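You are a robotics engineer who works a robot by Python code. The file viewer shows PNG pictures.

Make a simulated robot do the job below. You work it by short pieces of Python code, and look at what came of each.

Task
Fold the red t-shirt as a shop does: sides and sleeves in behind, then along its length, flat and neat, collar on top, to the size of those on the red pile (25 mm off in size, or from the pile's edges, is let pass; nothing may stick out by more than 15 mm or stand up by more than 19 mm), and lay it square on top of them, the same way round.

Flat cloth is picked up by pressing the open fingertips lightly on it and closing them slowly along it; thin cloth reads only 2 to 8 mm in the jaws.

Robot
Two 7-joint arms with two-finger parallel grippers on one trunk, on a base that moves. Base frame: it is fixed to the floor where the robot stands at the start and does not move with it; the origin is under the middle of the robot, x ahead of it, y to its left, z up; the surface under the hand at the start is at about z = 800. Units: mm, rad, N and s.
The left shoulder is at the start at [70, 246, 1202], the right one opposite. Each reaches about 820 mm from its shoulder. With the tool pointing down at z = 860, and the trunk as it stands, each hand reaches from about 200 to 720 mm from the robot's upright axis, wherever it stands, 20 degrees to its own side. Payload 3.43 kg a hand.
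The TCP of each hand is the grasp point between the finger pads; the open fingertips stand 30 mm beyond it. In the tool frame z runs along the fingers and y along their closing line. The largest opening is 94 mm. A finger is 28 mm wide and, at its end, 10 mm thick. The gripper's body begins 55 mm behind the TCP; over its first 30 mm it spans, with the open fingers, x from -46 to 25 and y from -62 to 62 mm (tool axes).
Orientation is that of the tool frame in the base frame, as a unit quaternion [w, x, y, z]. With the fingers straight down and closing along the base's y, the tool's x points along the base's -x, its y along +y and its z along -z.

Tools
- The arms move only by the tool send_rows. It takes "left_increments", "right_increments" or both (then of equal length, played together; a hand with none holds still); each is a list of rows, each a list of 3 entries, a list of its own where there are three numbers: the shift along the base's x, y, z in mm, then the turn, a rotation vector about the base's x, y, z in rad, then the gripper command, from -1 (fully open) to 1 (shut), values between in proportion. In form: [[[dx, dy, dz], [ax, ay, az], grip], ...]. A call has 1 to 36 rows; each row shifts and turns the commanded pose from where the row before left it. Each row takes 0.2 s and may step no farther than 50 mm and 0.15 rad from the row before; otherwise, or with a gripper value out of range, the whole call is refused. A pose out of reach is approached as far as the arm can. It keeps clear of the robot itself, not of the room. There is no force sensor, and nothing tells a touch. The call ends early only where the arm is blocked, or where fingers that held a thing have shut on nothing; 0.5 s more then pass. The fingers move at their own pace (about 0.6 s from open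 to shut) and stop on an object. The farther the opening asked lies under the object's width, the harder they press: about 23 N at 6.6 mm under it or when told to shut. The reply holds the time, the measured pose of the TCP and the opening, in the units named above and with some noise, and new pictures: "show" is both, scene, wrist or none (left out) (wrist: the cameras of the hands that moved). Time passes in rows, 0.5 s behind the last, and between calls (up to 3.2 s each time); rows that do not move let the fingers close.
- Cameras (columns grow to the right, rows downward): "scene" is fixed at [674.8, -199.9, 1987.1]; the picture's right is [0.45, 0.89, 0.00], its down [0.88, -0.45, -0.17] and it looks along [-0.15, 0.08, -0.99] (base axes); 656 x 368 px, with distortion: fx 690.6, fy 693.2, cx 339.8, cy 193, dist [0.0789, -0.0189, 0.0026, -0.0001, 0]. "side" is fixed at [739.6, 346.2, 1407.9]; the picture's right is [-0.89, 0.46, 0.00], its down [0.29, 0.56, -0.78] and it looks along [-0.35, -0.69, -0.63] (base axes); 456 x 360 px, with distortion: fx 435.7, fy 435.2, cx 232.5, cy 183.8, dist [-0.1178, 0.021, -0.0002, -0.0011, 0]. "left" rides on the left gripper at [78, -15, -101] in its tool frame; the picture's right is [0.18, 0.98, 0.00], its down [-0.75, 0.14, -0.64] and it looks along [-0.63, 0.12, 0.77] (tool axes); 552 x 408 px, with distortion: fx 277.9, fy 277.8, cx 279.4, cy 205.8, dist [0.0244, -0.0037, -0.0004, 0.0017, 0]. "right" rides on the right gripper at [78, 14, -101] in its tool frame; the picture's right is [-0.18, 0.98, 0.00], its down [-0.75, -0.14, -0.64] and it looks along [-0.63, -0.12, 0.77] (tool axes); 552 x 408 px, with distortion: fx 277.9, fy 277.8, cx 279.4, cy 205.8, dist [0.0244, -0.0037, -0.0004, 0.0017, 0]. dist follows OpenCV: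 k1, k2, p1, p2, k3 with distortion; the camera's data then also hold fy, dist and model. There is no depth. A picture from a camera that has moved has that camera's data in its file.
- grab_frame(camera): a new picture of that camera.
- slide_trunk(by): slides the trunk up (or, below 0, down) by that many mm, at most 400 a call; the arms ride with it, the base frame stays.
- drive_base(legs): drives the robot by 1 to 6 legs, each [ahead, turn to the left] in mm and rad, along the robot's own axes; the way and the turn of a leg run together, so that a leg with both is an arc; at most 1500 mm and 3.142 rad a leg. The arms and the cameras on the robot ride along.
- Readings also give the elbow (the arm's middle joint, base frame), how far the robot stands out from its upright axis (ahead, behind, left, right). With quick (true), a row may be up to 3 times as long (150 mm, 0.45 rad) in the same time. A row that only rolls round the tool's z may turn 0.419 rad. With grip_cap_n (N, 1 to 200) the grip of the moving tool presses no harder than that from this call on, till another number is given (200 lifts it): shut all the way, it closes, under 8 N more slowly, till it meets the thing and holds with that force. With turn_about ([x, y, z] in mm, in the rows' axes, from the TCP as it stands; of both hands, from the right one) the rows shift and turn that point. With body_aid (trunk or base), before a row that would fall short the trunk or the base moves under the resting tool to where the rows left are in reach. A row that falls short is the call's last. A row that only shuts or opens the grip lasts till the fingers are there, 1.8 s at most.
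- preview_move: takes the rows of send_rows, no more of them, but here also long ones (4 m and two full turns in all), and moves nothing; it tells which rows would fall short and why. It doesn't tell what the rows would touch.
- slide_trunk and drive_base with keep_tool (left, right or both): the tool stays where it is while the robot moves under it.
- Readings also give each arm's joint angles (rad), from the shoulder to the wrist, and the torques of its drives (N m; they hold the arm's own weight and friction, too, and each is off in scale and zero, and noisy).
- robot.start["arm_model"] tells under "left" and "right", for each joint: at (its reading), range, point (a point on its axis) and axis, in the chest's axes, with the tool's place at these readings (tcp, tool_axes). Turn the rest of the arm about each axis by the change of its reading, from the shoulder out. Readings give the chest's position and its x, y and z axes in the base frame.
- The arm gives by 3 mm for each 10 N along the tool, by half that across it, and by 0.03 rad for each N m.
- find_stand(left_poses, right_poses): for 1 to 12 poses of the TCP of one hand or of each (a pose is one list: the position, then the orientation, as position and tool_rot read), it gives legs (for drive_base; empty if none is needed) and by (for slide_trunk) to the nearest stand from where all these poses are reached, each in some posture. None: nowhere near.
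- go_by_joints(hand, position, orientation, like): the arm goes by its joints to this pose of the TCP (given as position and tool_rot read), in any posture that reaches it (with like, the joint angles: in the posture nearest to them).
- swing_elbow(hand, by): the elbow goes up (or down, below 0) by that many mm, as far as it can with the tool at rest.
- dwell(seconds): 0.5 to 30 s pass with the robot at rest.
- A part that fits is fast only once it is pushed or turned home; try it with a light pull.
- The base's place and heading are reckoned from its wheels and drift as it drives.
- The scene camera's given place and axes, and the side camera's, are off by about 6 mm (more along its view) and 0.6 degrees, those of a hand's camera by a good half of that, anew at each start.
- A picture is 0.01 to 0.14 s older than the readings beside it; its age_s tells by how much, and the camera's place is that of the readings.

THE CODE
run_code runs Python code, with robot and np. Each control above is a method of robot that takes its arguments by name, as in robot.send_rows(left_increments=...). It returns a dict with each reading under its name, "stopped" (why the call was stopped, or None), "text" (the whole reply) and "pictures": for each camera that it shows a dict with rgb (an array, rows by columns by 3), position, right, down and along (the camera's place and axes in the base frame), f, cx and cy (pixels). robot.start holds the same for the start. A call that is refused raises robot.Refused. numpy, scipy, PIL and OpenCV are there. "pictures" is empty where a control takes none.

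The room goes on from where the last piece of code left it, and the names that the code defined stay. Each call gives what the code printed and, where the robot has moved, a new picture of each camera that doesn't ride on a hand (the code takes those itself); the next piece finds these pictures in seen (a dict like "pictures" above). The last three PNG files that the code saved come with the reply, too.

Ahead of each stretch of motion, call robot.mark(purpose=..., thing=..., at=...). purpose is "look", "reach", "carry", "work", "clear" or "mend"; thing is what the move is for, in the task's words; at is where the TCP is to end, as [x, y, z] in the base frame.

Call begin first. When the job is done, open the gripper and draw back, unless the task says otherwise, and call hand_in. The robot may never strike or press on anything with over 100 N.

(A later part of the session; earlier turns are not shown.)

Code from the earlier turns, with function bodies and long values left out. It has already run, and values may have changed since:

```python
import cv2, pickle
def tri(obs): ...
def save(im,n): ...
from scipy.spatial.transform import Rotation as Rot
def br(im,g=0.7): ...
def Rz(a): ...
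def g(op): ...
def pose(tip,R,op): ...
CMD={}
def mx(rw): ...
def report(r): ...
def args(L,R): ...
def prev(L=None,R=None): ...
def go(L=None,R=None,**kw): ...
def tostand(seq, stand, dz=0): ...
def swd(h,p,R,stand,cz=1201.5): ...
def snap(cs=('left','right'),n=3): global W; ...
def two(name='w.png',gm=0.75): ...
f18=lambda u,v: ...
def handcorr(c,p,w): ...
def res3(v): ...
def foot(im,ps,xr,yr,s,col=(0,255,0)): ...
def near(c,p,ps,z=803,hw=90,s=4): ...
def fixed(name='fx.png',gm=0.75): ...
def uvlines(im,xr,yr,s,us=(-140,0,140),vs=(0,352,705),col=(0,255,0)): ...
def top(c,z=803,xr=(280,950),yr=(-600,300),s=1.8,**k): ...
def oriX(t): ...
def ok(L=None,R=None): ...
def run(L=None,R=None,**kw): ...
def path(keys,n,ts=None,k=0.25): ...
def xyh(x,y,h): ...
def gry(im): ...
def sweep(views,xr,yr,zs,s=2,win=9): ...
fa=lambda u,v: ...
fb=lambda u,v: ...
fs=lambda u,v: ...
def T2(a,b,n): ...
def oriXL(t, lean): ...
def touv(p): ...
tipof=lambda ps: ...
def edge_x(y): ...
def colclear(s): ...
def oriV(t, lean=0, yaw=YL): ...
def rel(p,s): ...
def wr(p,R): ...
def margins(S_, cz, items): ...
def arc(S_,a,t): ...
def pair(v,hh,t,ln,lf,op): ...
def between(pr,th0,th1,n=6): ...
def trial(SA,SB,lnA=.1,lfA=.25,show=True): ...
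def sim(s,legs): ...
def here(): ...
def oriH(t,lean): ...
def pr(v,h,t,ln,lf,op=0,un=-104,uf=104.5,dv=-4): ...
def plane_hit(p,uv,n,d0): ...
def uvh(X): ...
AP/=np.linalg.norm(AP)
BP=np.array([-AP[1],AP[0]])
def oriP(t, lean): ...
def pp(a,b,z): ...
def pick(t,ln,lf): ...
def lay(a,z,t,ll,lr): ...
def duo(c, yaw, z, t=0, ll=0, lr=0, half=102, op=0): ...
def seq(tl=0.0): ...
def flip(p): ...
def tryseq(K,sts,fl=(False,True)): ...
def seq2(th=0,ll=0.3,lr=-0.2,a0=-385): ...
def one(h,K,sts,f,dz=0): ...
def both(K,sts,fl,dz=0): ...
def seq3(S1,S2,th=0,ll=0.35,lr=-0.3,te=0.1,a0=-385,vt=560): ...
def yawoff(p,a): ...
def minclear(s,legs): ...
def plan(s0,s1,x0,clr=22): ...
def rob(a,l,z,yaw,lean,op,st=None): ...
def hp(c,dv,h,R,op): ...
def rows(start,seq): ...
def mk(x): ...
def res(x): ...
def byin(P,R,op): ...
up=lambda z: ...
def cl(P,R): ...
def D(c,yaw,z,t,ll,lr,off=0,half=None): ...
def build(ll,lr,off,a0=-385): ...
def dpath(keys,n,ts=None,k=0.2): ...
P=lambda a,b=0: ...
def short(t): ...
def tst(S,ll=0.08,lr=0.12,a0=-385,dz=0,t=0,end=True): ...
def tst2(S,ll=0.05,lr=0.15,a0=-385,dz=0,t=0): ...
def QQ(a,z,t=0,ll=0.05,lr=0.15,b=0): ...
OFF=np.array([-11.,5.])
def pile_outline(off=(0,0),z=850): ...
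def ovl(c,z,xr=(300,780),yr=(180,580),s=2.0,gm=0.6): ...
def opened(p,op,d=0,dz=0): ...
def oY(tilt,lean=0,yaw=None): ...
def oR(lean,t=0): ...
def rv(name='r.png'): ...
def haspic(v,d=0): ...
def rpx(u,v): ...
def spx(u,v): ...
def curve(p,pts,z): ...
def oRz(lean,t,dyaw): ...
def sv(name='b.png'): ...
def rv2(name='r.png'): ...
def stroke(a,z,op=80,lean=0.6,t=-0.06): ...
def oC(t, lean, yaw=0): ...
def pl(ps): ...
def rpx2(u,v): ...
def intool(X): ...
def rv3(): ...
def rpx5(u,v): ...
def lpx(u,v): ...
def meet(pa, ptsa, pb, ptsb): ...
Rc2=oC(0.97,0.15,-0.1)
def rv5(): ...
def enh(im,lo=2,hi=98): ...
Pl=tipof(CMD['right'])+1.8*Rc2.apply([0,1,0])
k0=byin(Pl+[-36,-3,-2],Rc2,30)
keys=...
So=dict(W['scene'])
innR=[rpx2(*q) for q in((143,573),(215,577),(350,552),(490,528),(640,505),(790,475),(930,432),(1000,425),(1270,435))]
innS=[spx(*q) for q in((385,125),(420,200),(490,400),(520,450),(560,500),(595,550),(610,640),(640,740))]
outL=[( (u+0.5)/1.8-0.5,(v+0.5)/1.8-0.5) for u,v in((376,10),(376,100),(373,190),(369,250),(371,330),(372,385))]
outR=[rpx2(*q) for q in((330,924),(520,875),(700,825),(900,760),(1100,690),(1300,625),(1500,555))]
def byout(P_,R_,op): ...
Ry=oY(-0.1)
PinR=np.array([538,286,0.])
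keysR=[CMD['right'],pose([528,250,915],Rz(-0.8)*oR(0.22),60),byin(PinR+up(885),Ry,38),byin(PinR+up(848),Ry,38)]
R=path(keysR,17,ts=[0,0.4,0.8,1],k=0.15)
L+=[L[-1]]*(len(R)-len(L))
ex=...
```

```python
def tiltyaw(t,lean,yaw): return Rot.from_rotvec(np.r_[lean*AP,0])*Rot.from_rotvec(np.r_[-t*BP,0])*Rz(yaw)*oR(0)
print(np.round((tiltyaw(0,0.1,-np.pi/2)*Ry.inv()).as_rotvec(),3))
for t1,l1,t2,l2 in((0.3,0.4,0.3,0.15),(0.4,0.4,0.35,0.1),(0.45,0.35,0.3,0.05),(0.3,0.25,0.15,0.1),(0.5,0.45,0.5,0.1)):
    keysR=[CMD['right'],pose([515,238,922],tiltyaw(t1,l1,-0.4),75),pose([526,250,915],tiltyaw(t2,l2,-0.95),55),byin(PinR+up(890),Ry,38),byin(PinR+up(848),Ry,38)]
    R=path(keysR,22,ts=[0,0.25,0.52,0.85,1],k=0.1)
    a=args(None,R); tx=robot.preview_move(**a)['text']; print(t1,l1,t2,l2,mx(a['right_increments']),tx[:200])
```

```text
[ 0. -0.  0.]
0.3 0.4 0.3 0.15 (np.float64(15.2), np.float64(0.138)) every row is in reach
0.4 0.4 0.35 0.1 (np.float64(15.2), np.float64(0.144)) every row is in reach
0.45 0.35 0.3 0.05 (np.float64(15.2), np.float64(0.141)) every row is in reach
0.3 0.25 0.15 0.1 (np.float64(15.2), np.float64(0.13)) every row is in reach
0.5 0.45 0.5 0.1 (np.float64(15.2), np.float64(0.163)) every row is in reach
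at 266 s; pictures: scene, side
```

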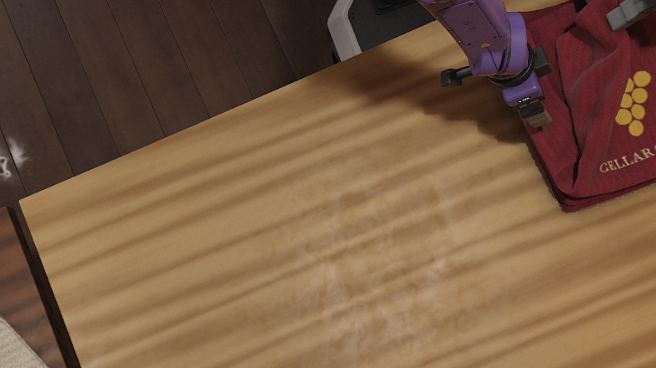

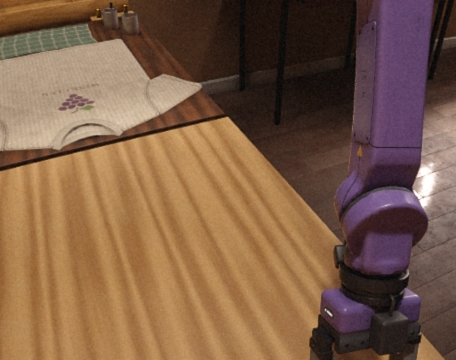

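```python
keysR=[CMD['right'],pose([515,238,922],tiltyaw(0.3,0.27,-0.4),75),pose([526,250,915],tiltyaw(0.17,0.12,-1.0),55),byin(PinR+up(895),Ry,38),byin(PinR+up(868),Ry,38)]
R=path(keysR,20,ts=[0,0.26,0.54,0.86,1],k=0.1)
L=path([CMD['left'],pose([500,408,975],oY(0.6),0)],9); L+=[L[-1]]*(len(R)-len(L))
robot.mark(purpose='mend',thing='red t-shirt',at=[round(float(v)) for v in R[-1][0]])
r=run(L,R)
snap(('left','right','scene'),5); two('w.png')
def rv6(): save(cv2.resize(br(W['right']['rgb'][0:280,100:450][::-1,::-1],0.55),None,fx=4.5,fy=4.5,interpolation=cv2.INTER_CUBIC),'r.png')
rv6(); sv()
```

```text
t 270.4 stopped None base [88.9, 360.3, -0.106] chest [87.0, 362.2, 1253.8]
left [502.8, 424.9, 1000.0] err [0.9 0.1 0.2] roterr [ 0.002  0.002 -0.001] open 4.0 q [1.573, 1.077, 1.269, 2.147, -1.117, -0.948, 1.154] tau [10.6, 0.64, 8.06, 1.25, 0.33, 0.46, 0.03] elb [371.0, 821.0, 1245.0]
right [536.2, 264.4, 895.9] err [ 0.7  0.2 -0.1] roterr [ 0.002 -0.004 -0.001] open 39.9 q [2.0, 0.024, 0.534, 1.698, -0.745, -0.592, 1.19] tau [14.5, 1.07, 3.91, -3.36, 0.11, 0.12, 0.05] elb [403.0, 87.0, 1351.0]
at 270 s; pictures: scene, side, w.png, r.png, b.png
```

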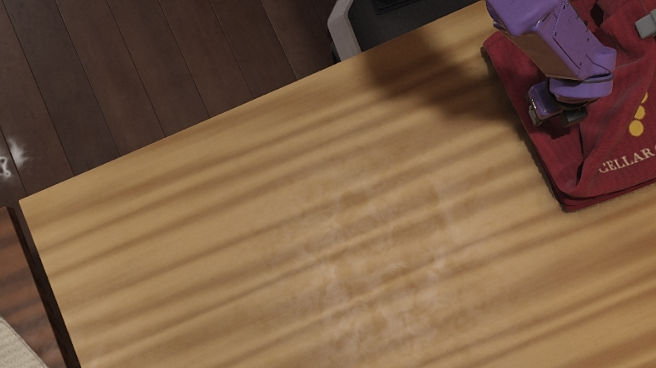

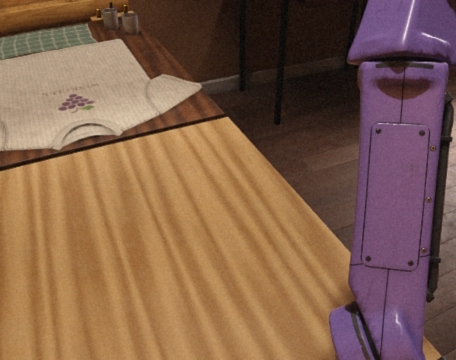

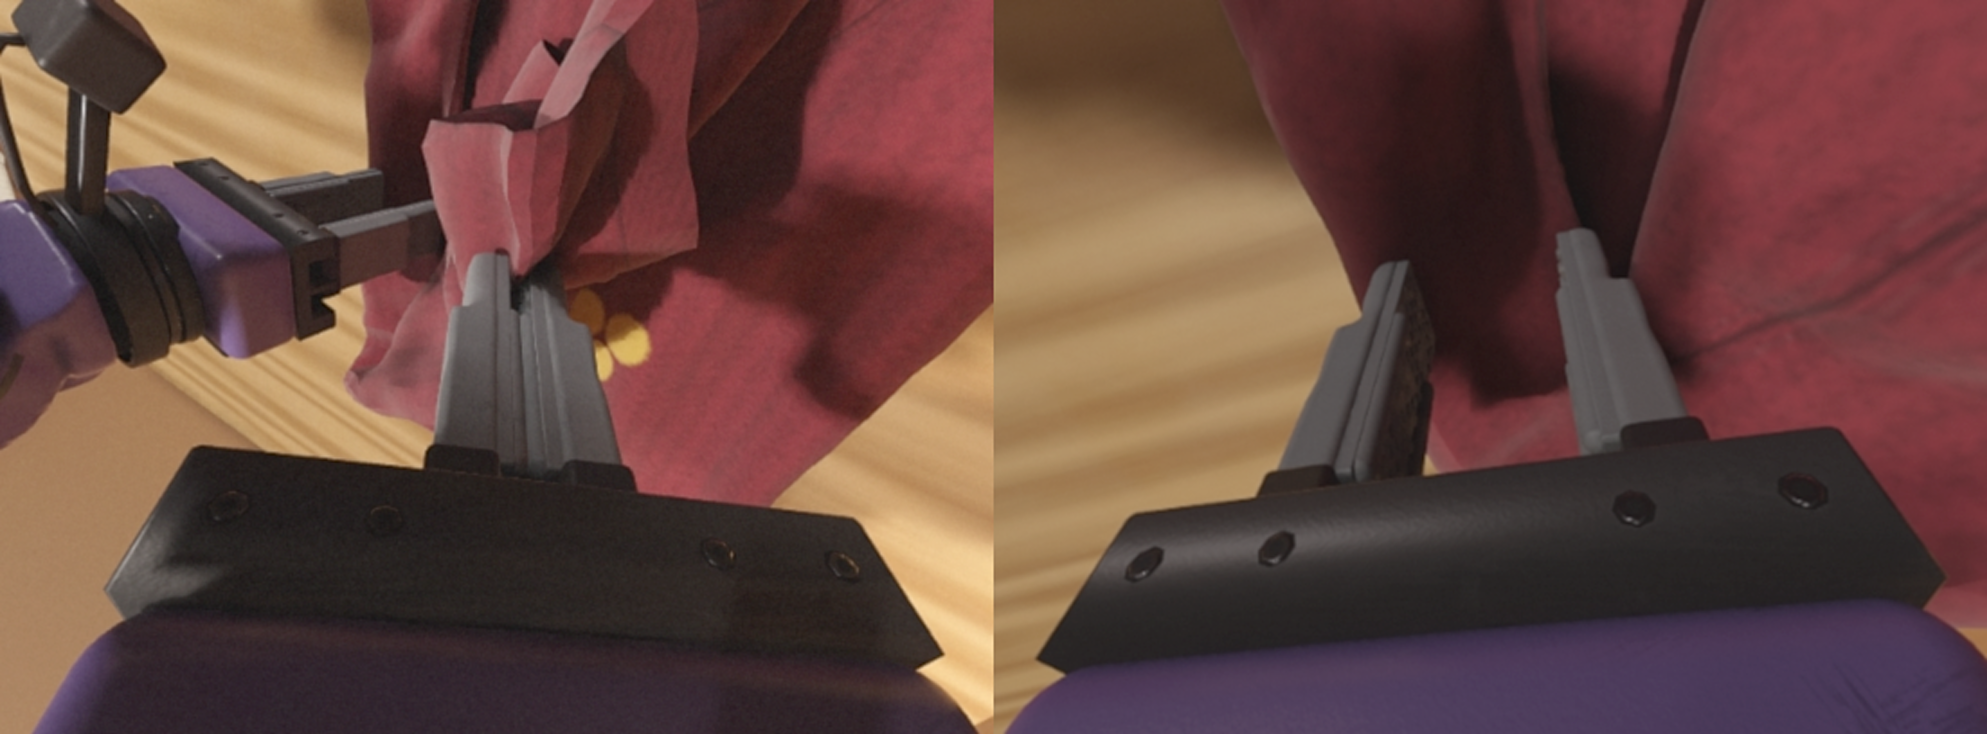

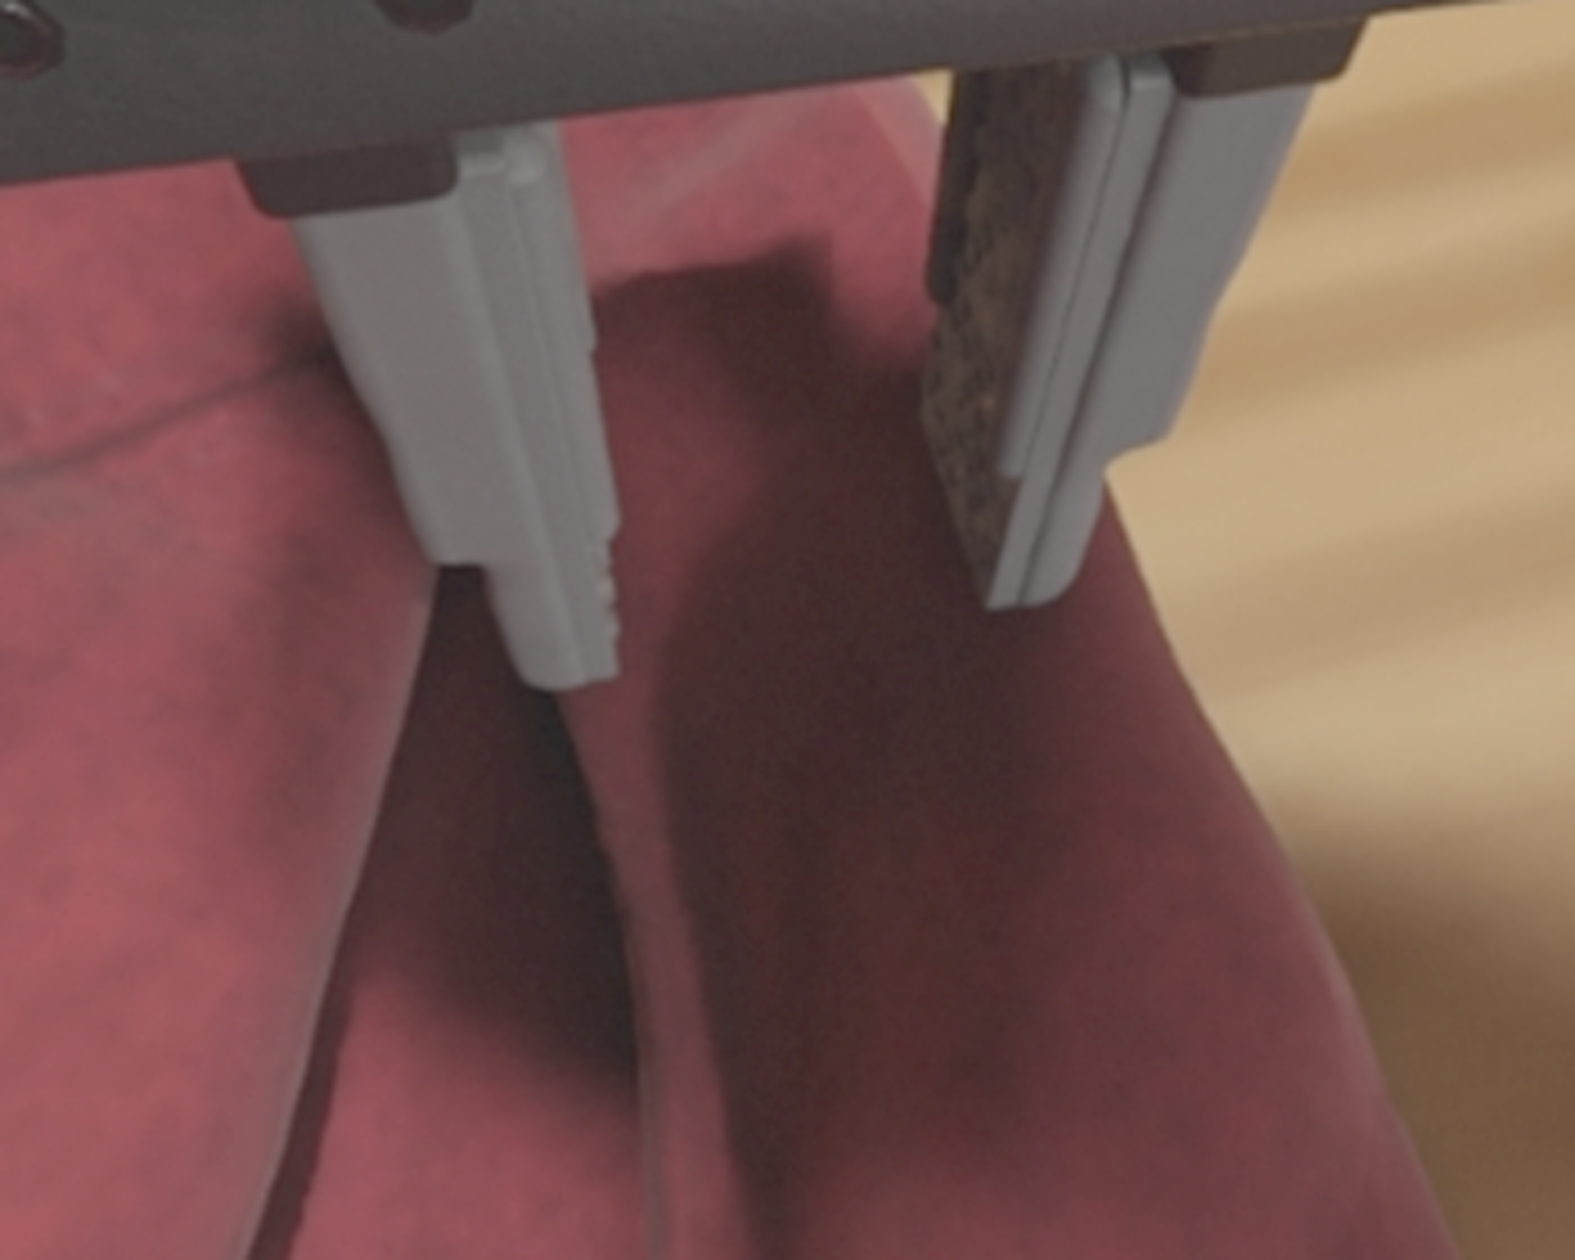

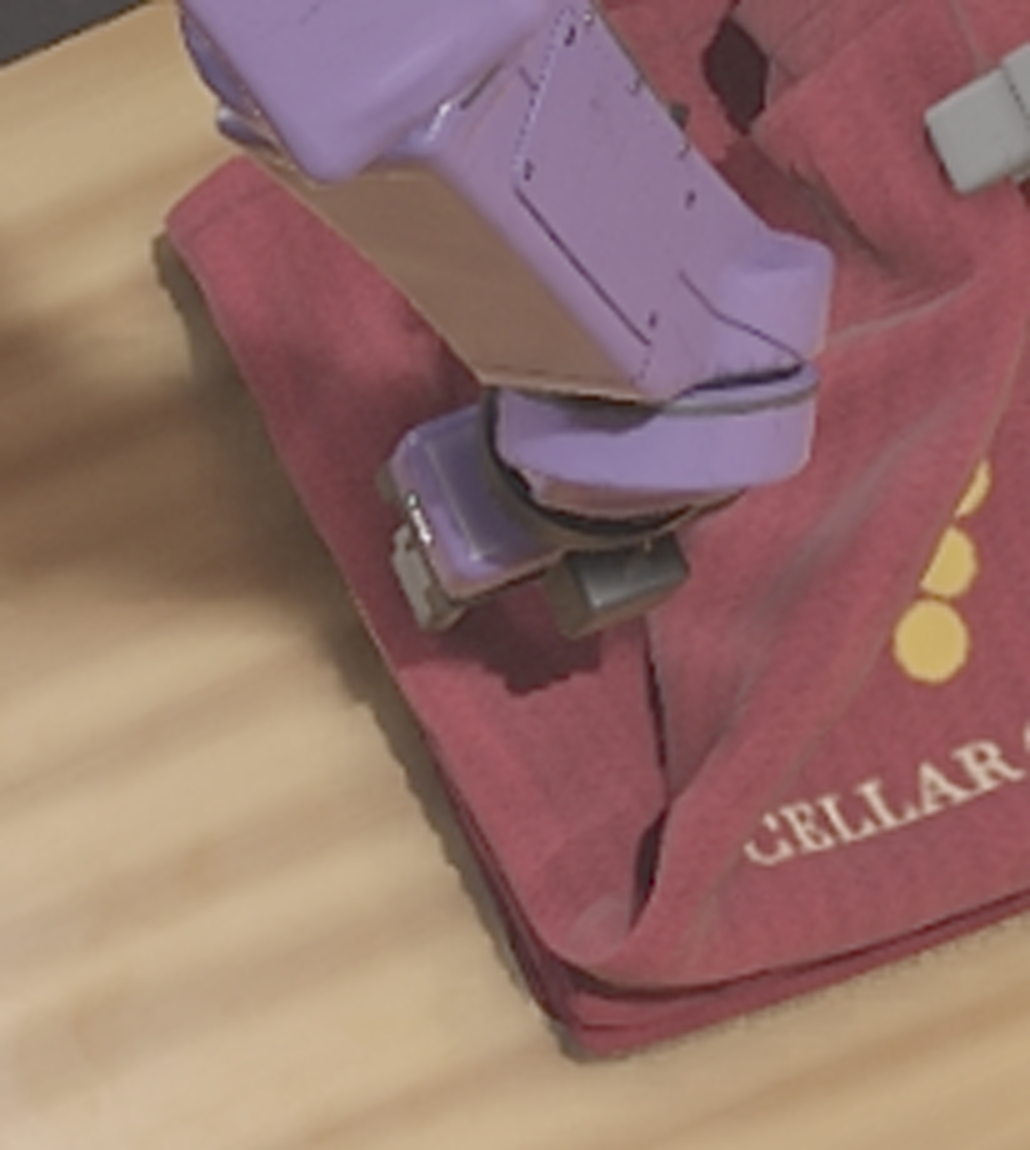

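```python
Wc0={k:dict(v) for k,v in W.items()}
PinR=np.array([538,285,0.])
R=[byin(PinR+up(z),Ry,38) for z in(861,853,847,845)]
r=run(None,R)
snap(('left','right','scene'),5); two('w.png'); rv6()
```

```text
t 271.6 stopped None base [88.9, 360.3, -0.106] chest [86.8, 362.1, 1253.9]
left [502.6, 424.8, 1000.1] err [ 0.7 -0.   0.3] roterr [ 0.002  0.002 -0.001] open 4.0 q [1.573, 1.077, 1.269, 2.147, -1.117, -0.948, 1.154] tau [10.55, 0.6, 8.1, 1.19, 0.35, 0.43, 0.04] elb [371.0, 821.0, 1245.0]
right [536.1, 263.1, 873.5] err [ 0.6 -0.1  0.5] roterr [ 0.002 -0.005  0.001] open 37.0 q [1.944, 0.0, 0.508, 1.658, -0.763, -0.552, 1.178] tau [13.78, 0.82, 3.4, -2.92, 0.12, 0.05, 0.01] elb [408.0, 93.0, 1336.0]
at 272 s; pictures: scene, side, w.png, r.png
```

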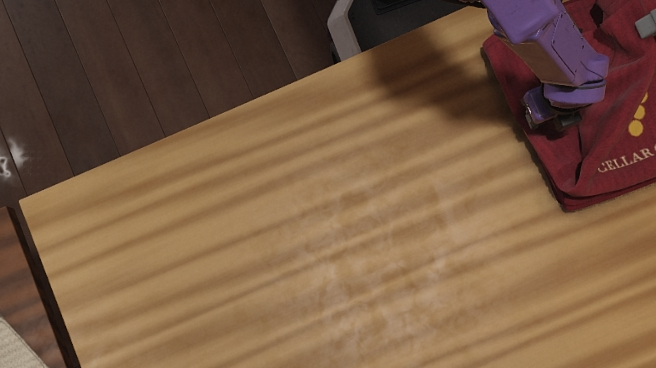

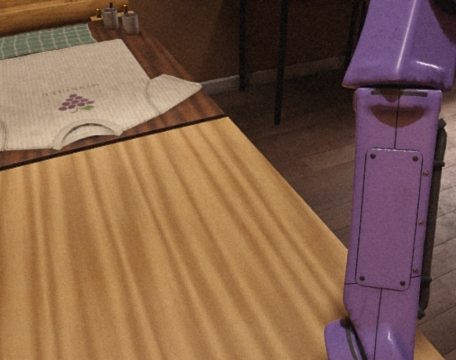

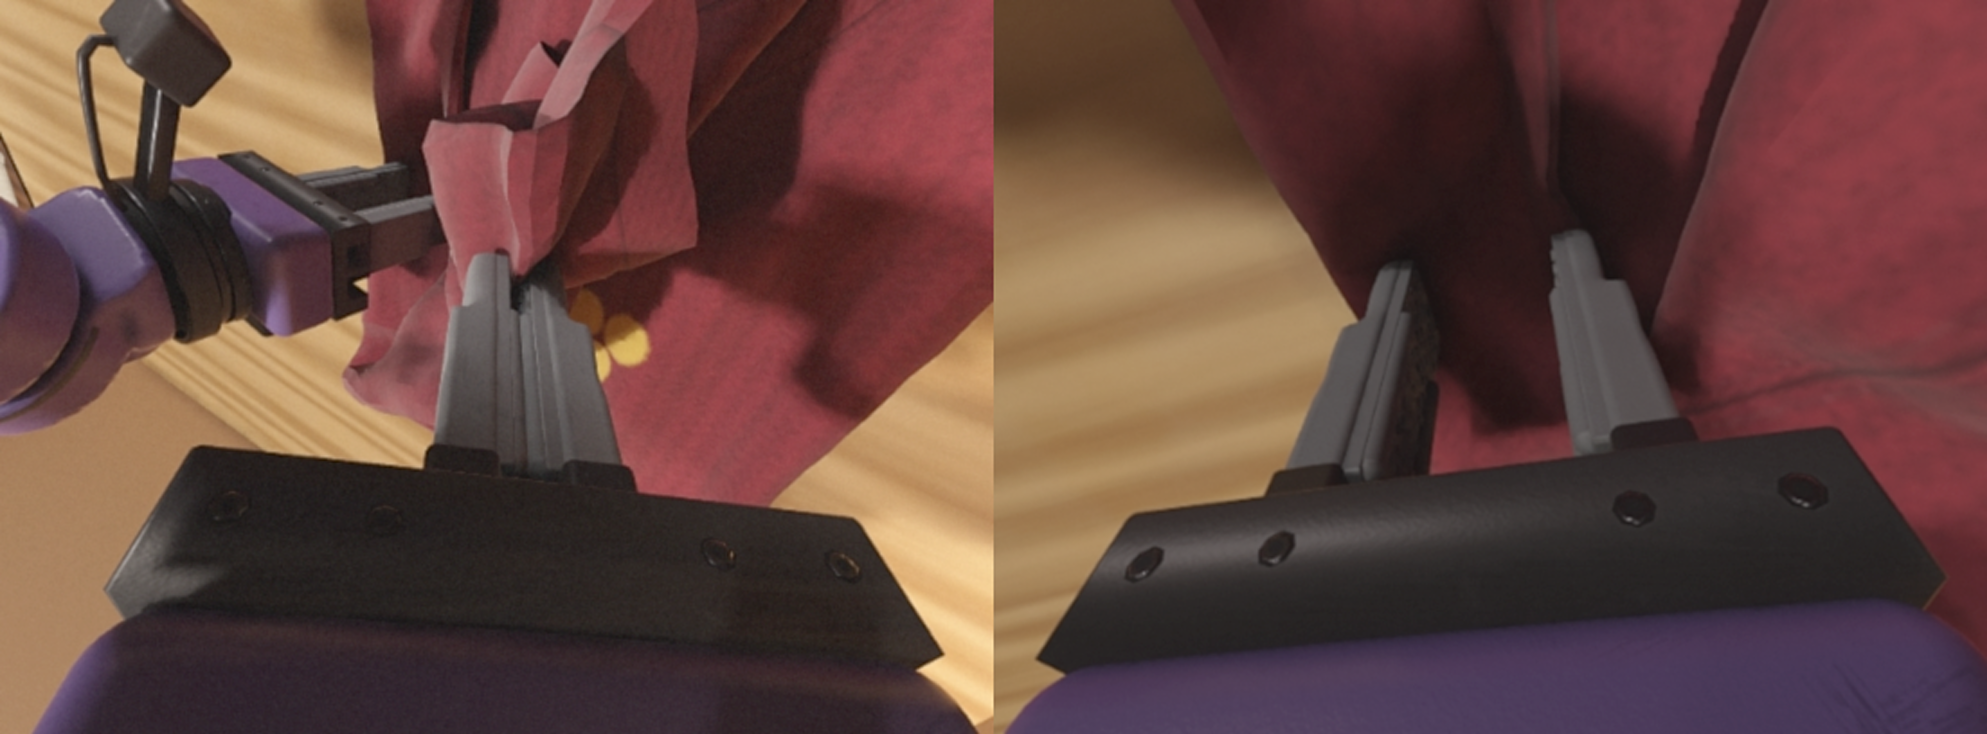

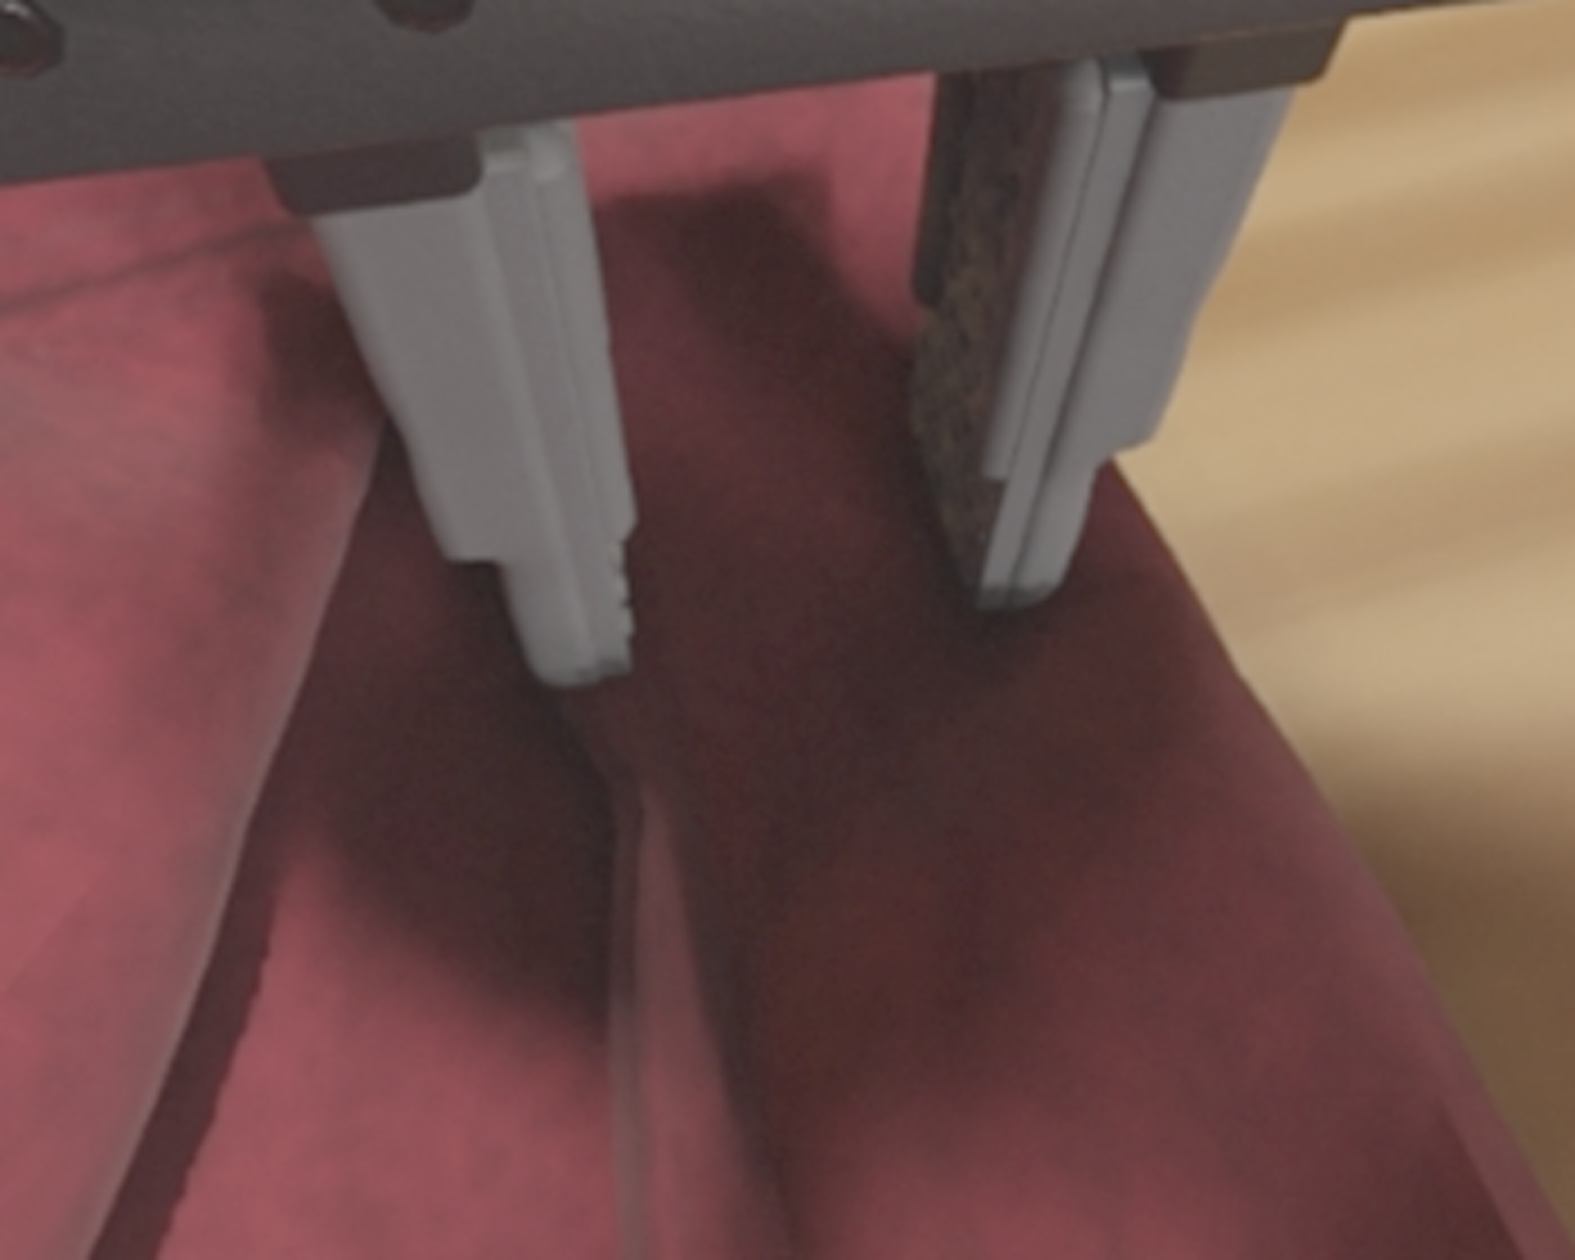

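```python
Wc1={k:dict(v) for k,v in W.items()}
R=[byin(PinR+up(845+dz),Ry,op) for op,dz in((32,0),(26,0.5),(20,1),(14,1.5),(8,2),(0,2.5),(0,2.5))]
r=run(None,R)
snap(('left','right','scene'),5); two('w.png'); rv6(); sv()
```

```text
t 273.3 stopped None base [88.9, 360.3, -0.106] chest [87.0, 362.1, 1253.8]
left [502.7, 424.7, 1000.1] err [ 0.8 -0.1  0.3] roterr [ 0.004  0.002 -0.001] open 4.0 q [1.573, 1.077, 1.269, 2.147, -1.117, -0.948, 1.154] tau [10.57, 0.79, 8.09, 1.32, 0.35, 0.47, 0.07] elb [371.0, 821.0, 1245.0]
right [537.8, 281.7, 877.1] err [ 0.1 -0.3 -0.3] roterr [-0.    -0.004  0.001] open 3.6 q [1.944, -0.044, 0.529, 1.63, -0.733, -0.576, 1.201] tau [14.31, 0.96, 4.34, -3.1, 0.26, 0.14, 0.1] elb [409.0, 106.0, 1335.0]
at 274 s; pictures: scene, side, w.png, r.png, b.png
```

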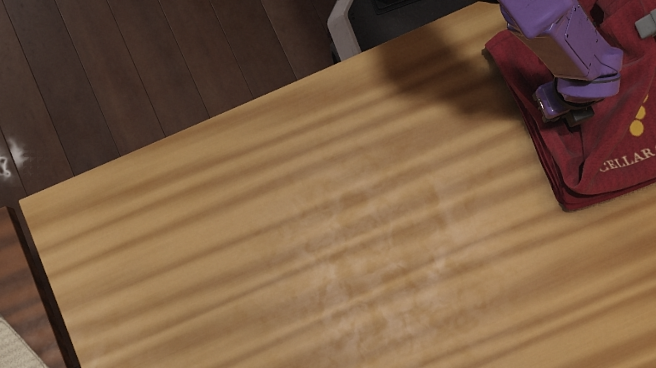

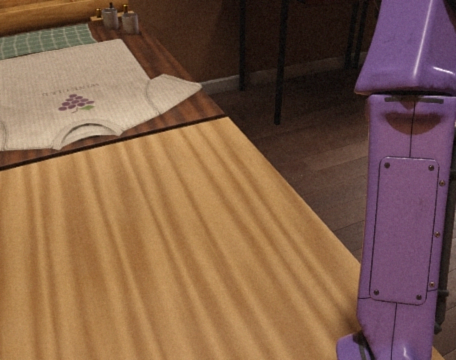

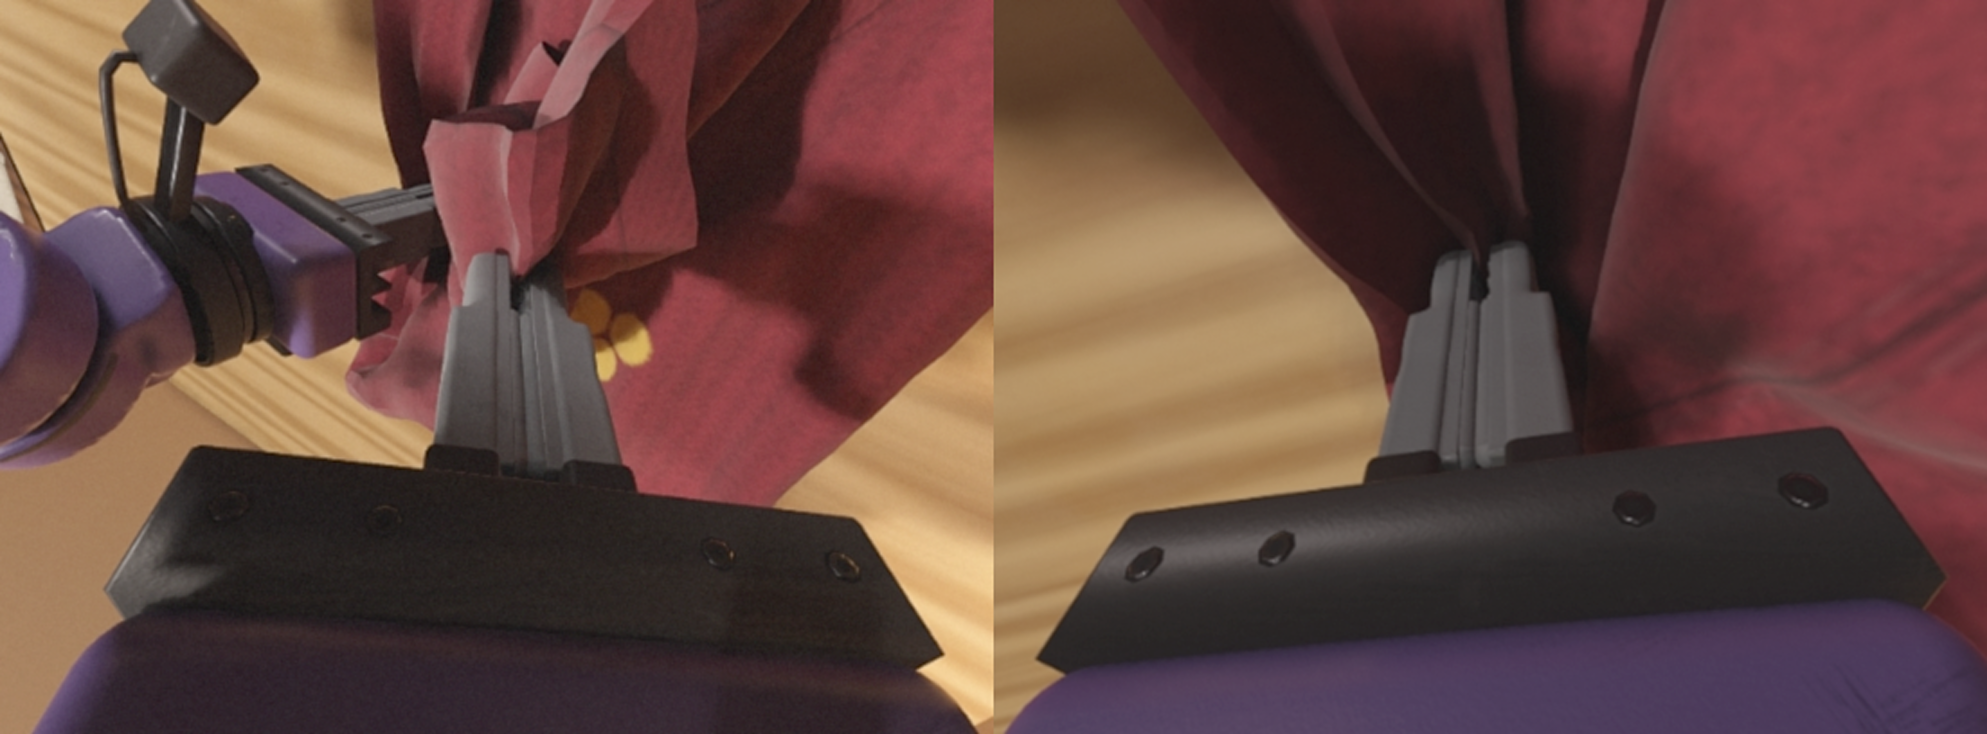

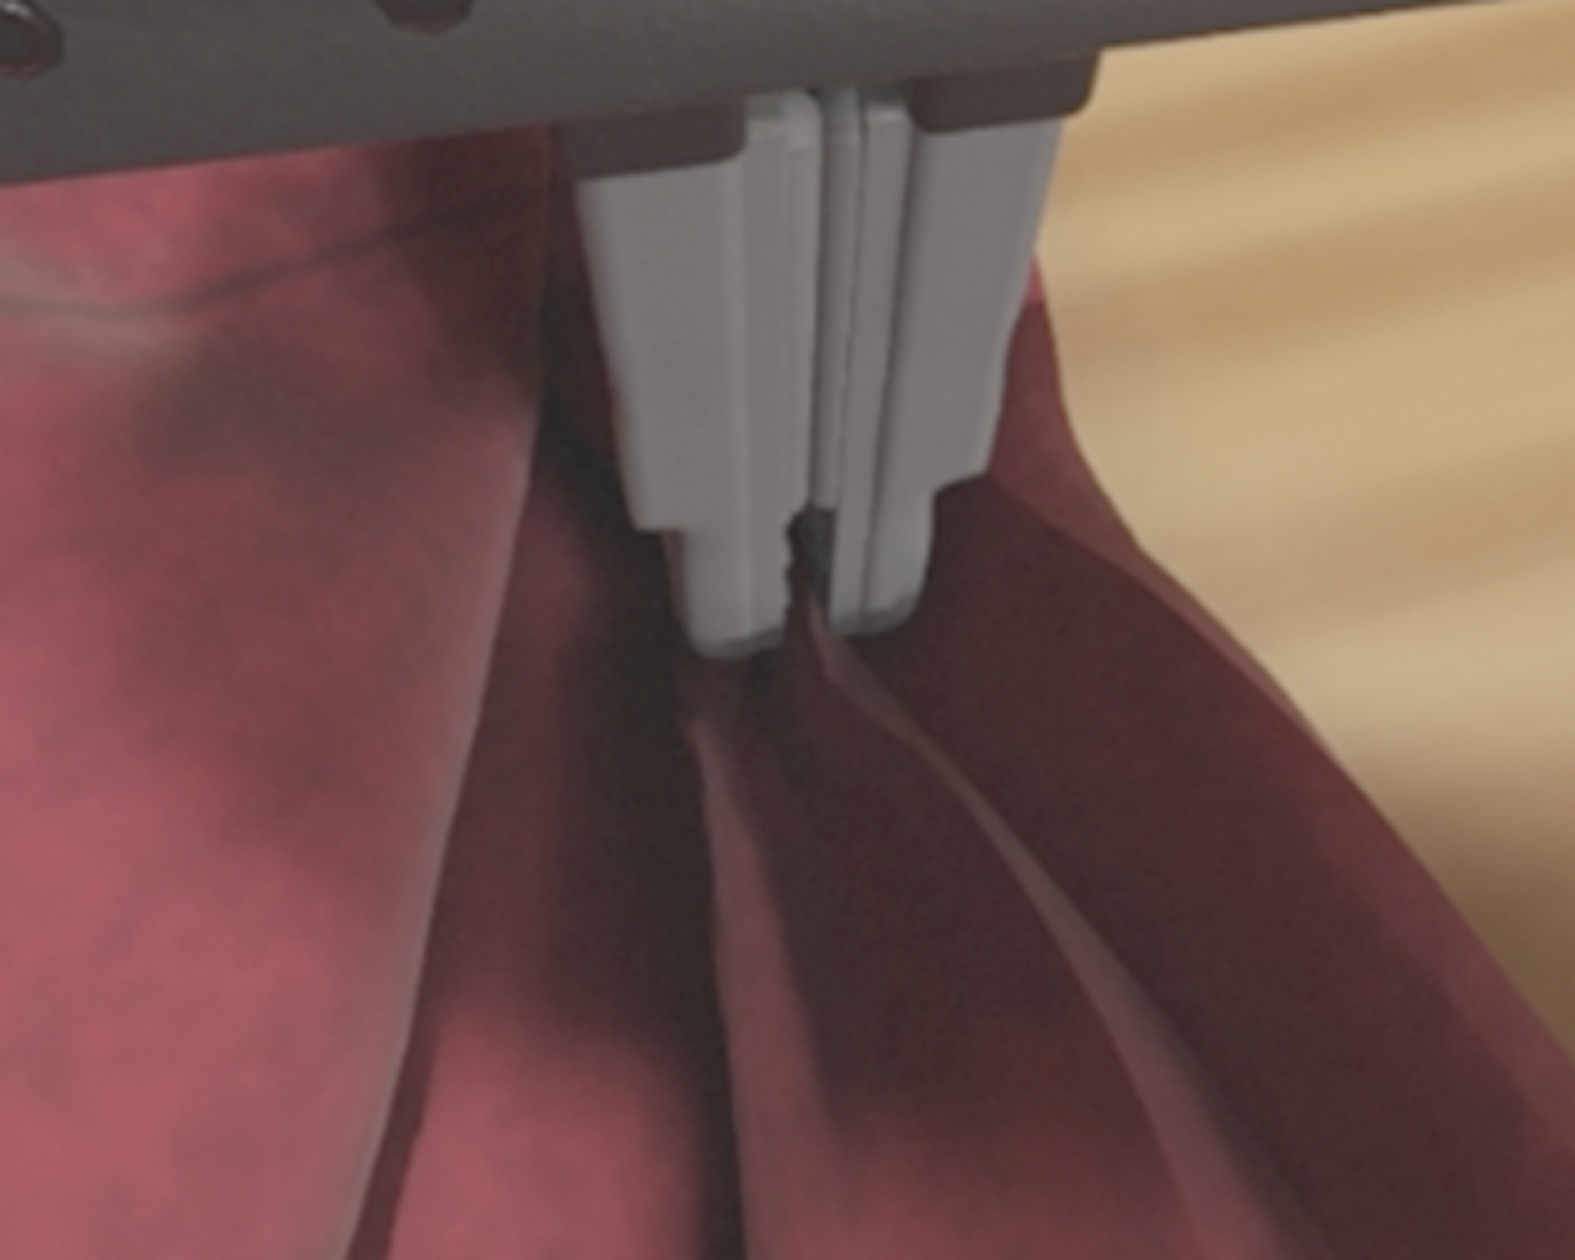

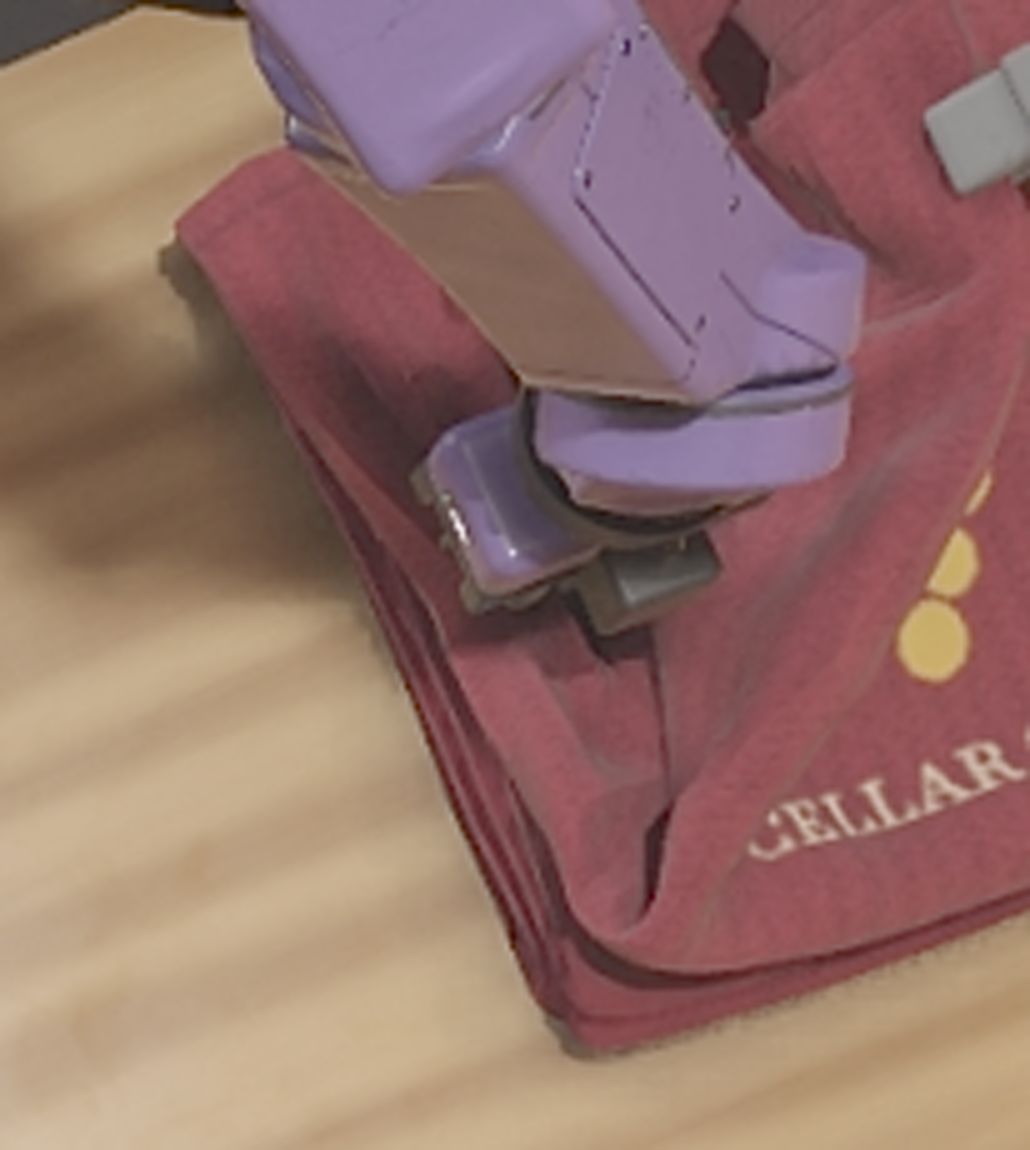

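```python
R=path([CMD['right'],pose([537,286,874],Ry,0)],5)
r=run(None,R)
snap(('left','right','scene'),5); two('w.png'); rv6(); save(ovl('scene',860,(330,760),(170,450),3.0),'o.png')
```

```text
t 279.3 stopped None base [88.9, 360.3, -0.106] chest [87.0, 362.0, 1253.8]
left [502.8, 424.7, 1000.0] err [ 0.9 -0.1  0.2] roterr [ 0.004  0.002 -0.001] open 4.0 q [1.573, 1.077, 1.269, 2.147, -1.115, -0.948, 1.154] tau [10.76, 0.54, 8.02, 1.28, 0.33, 0.45, 0.08] elb [371.0, 821.0, 1245.0]
right [536.9, 283.5, 903.9] err [0.2 0.5 0. ] roterr [-0.    -0.004  0.001] open 3.6 q [2.007, -0.01, 0.565, 1.679, -0.721, -0.621, 1.222] tau [15.22, 2.55, 4.16, -3.24, 0.19, 0.02, 0.04] elb [403.0, 98.0, 1354.0]
at 280 s; pictures: scene, side, w.png, r.png, o.png
```

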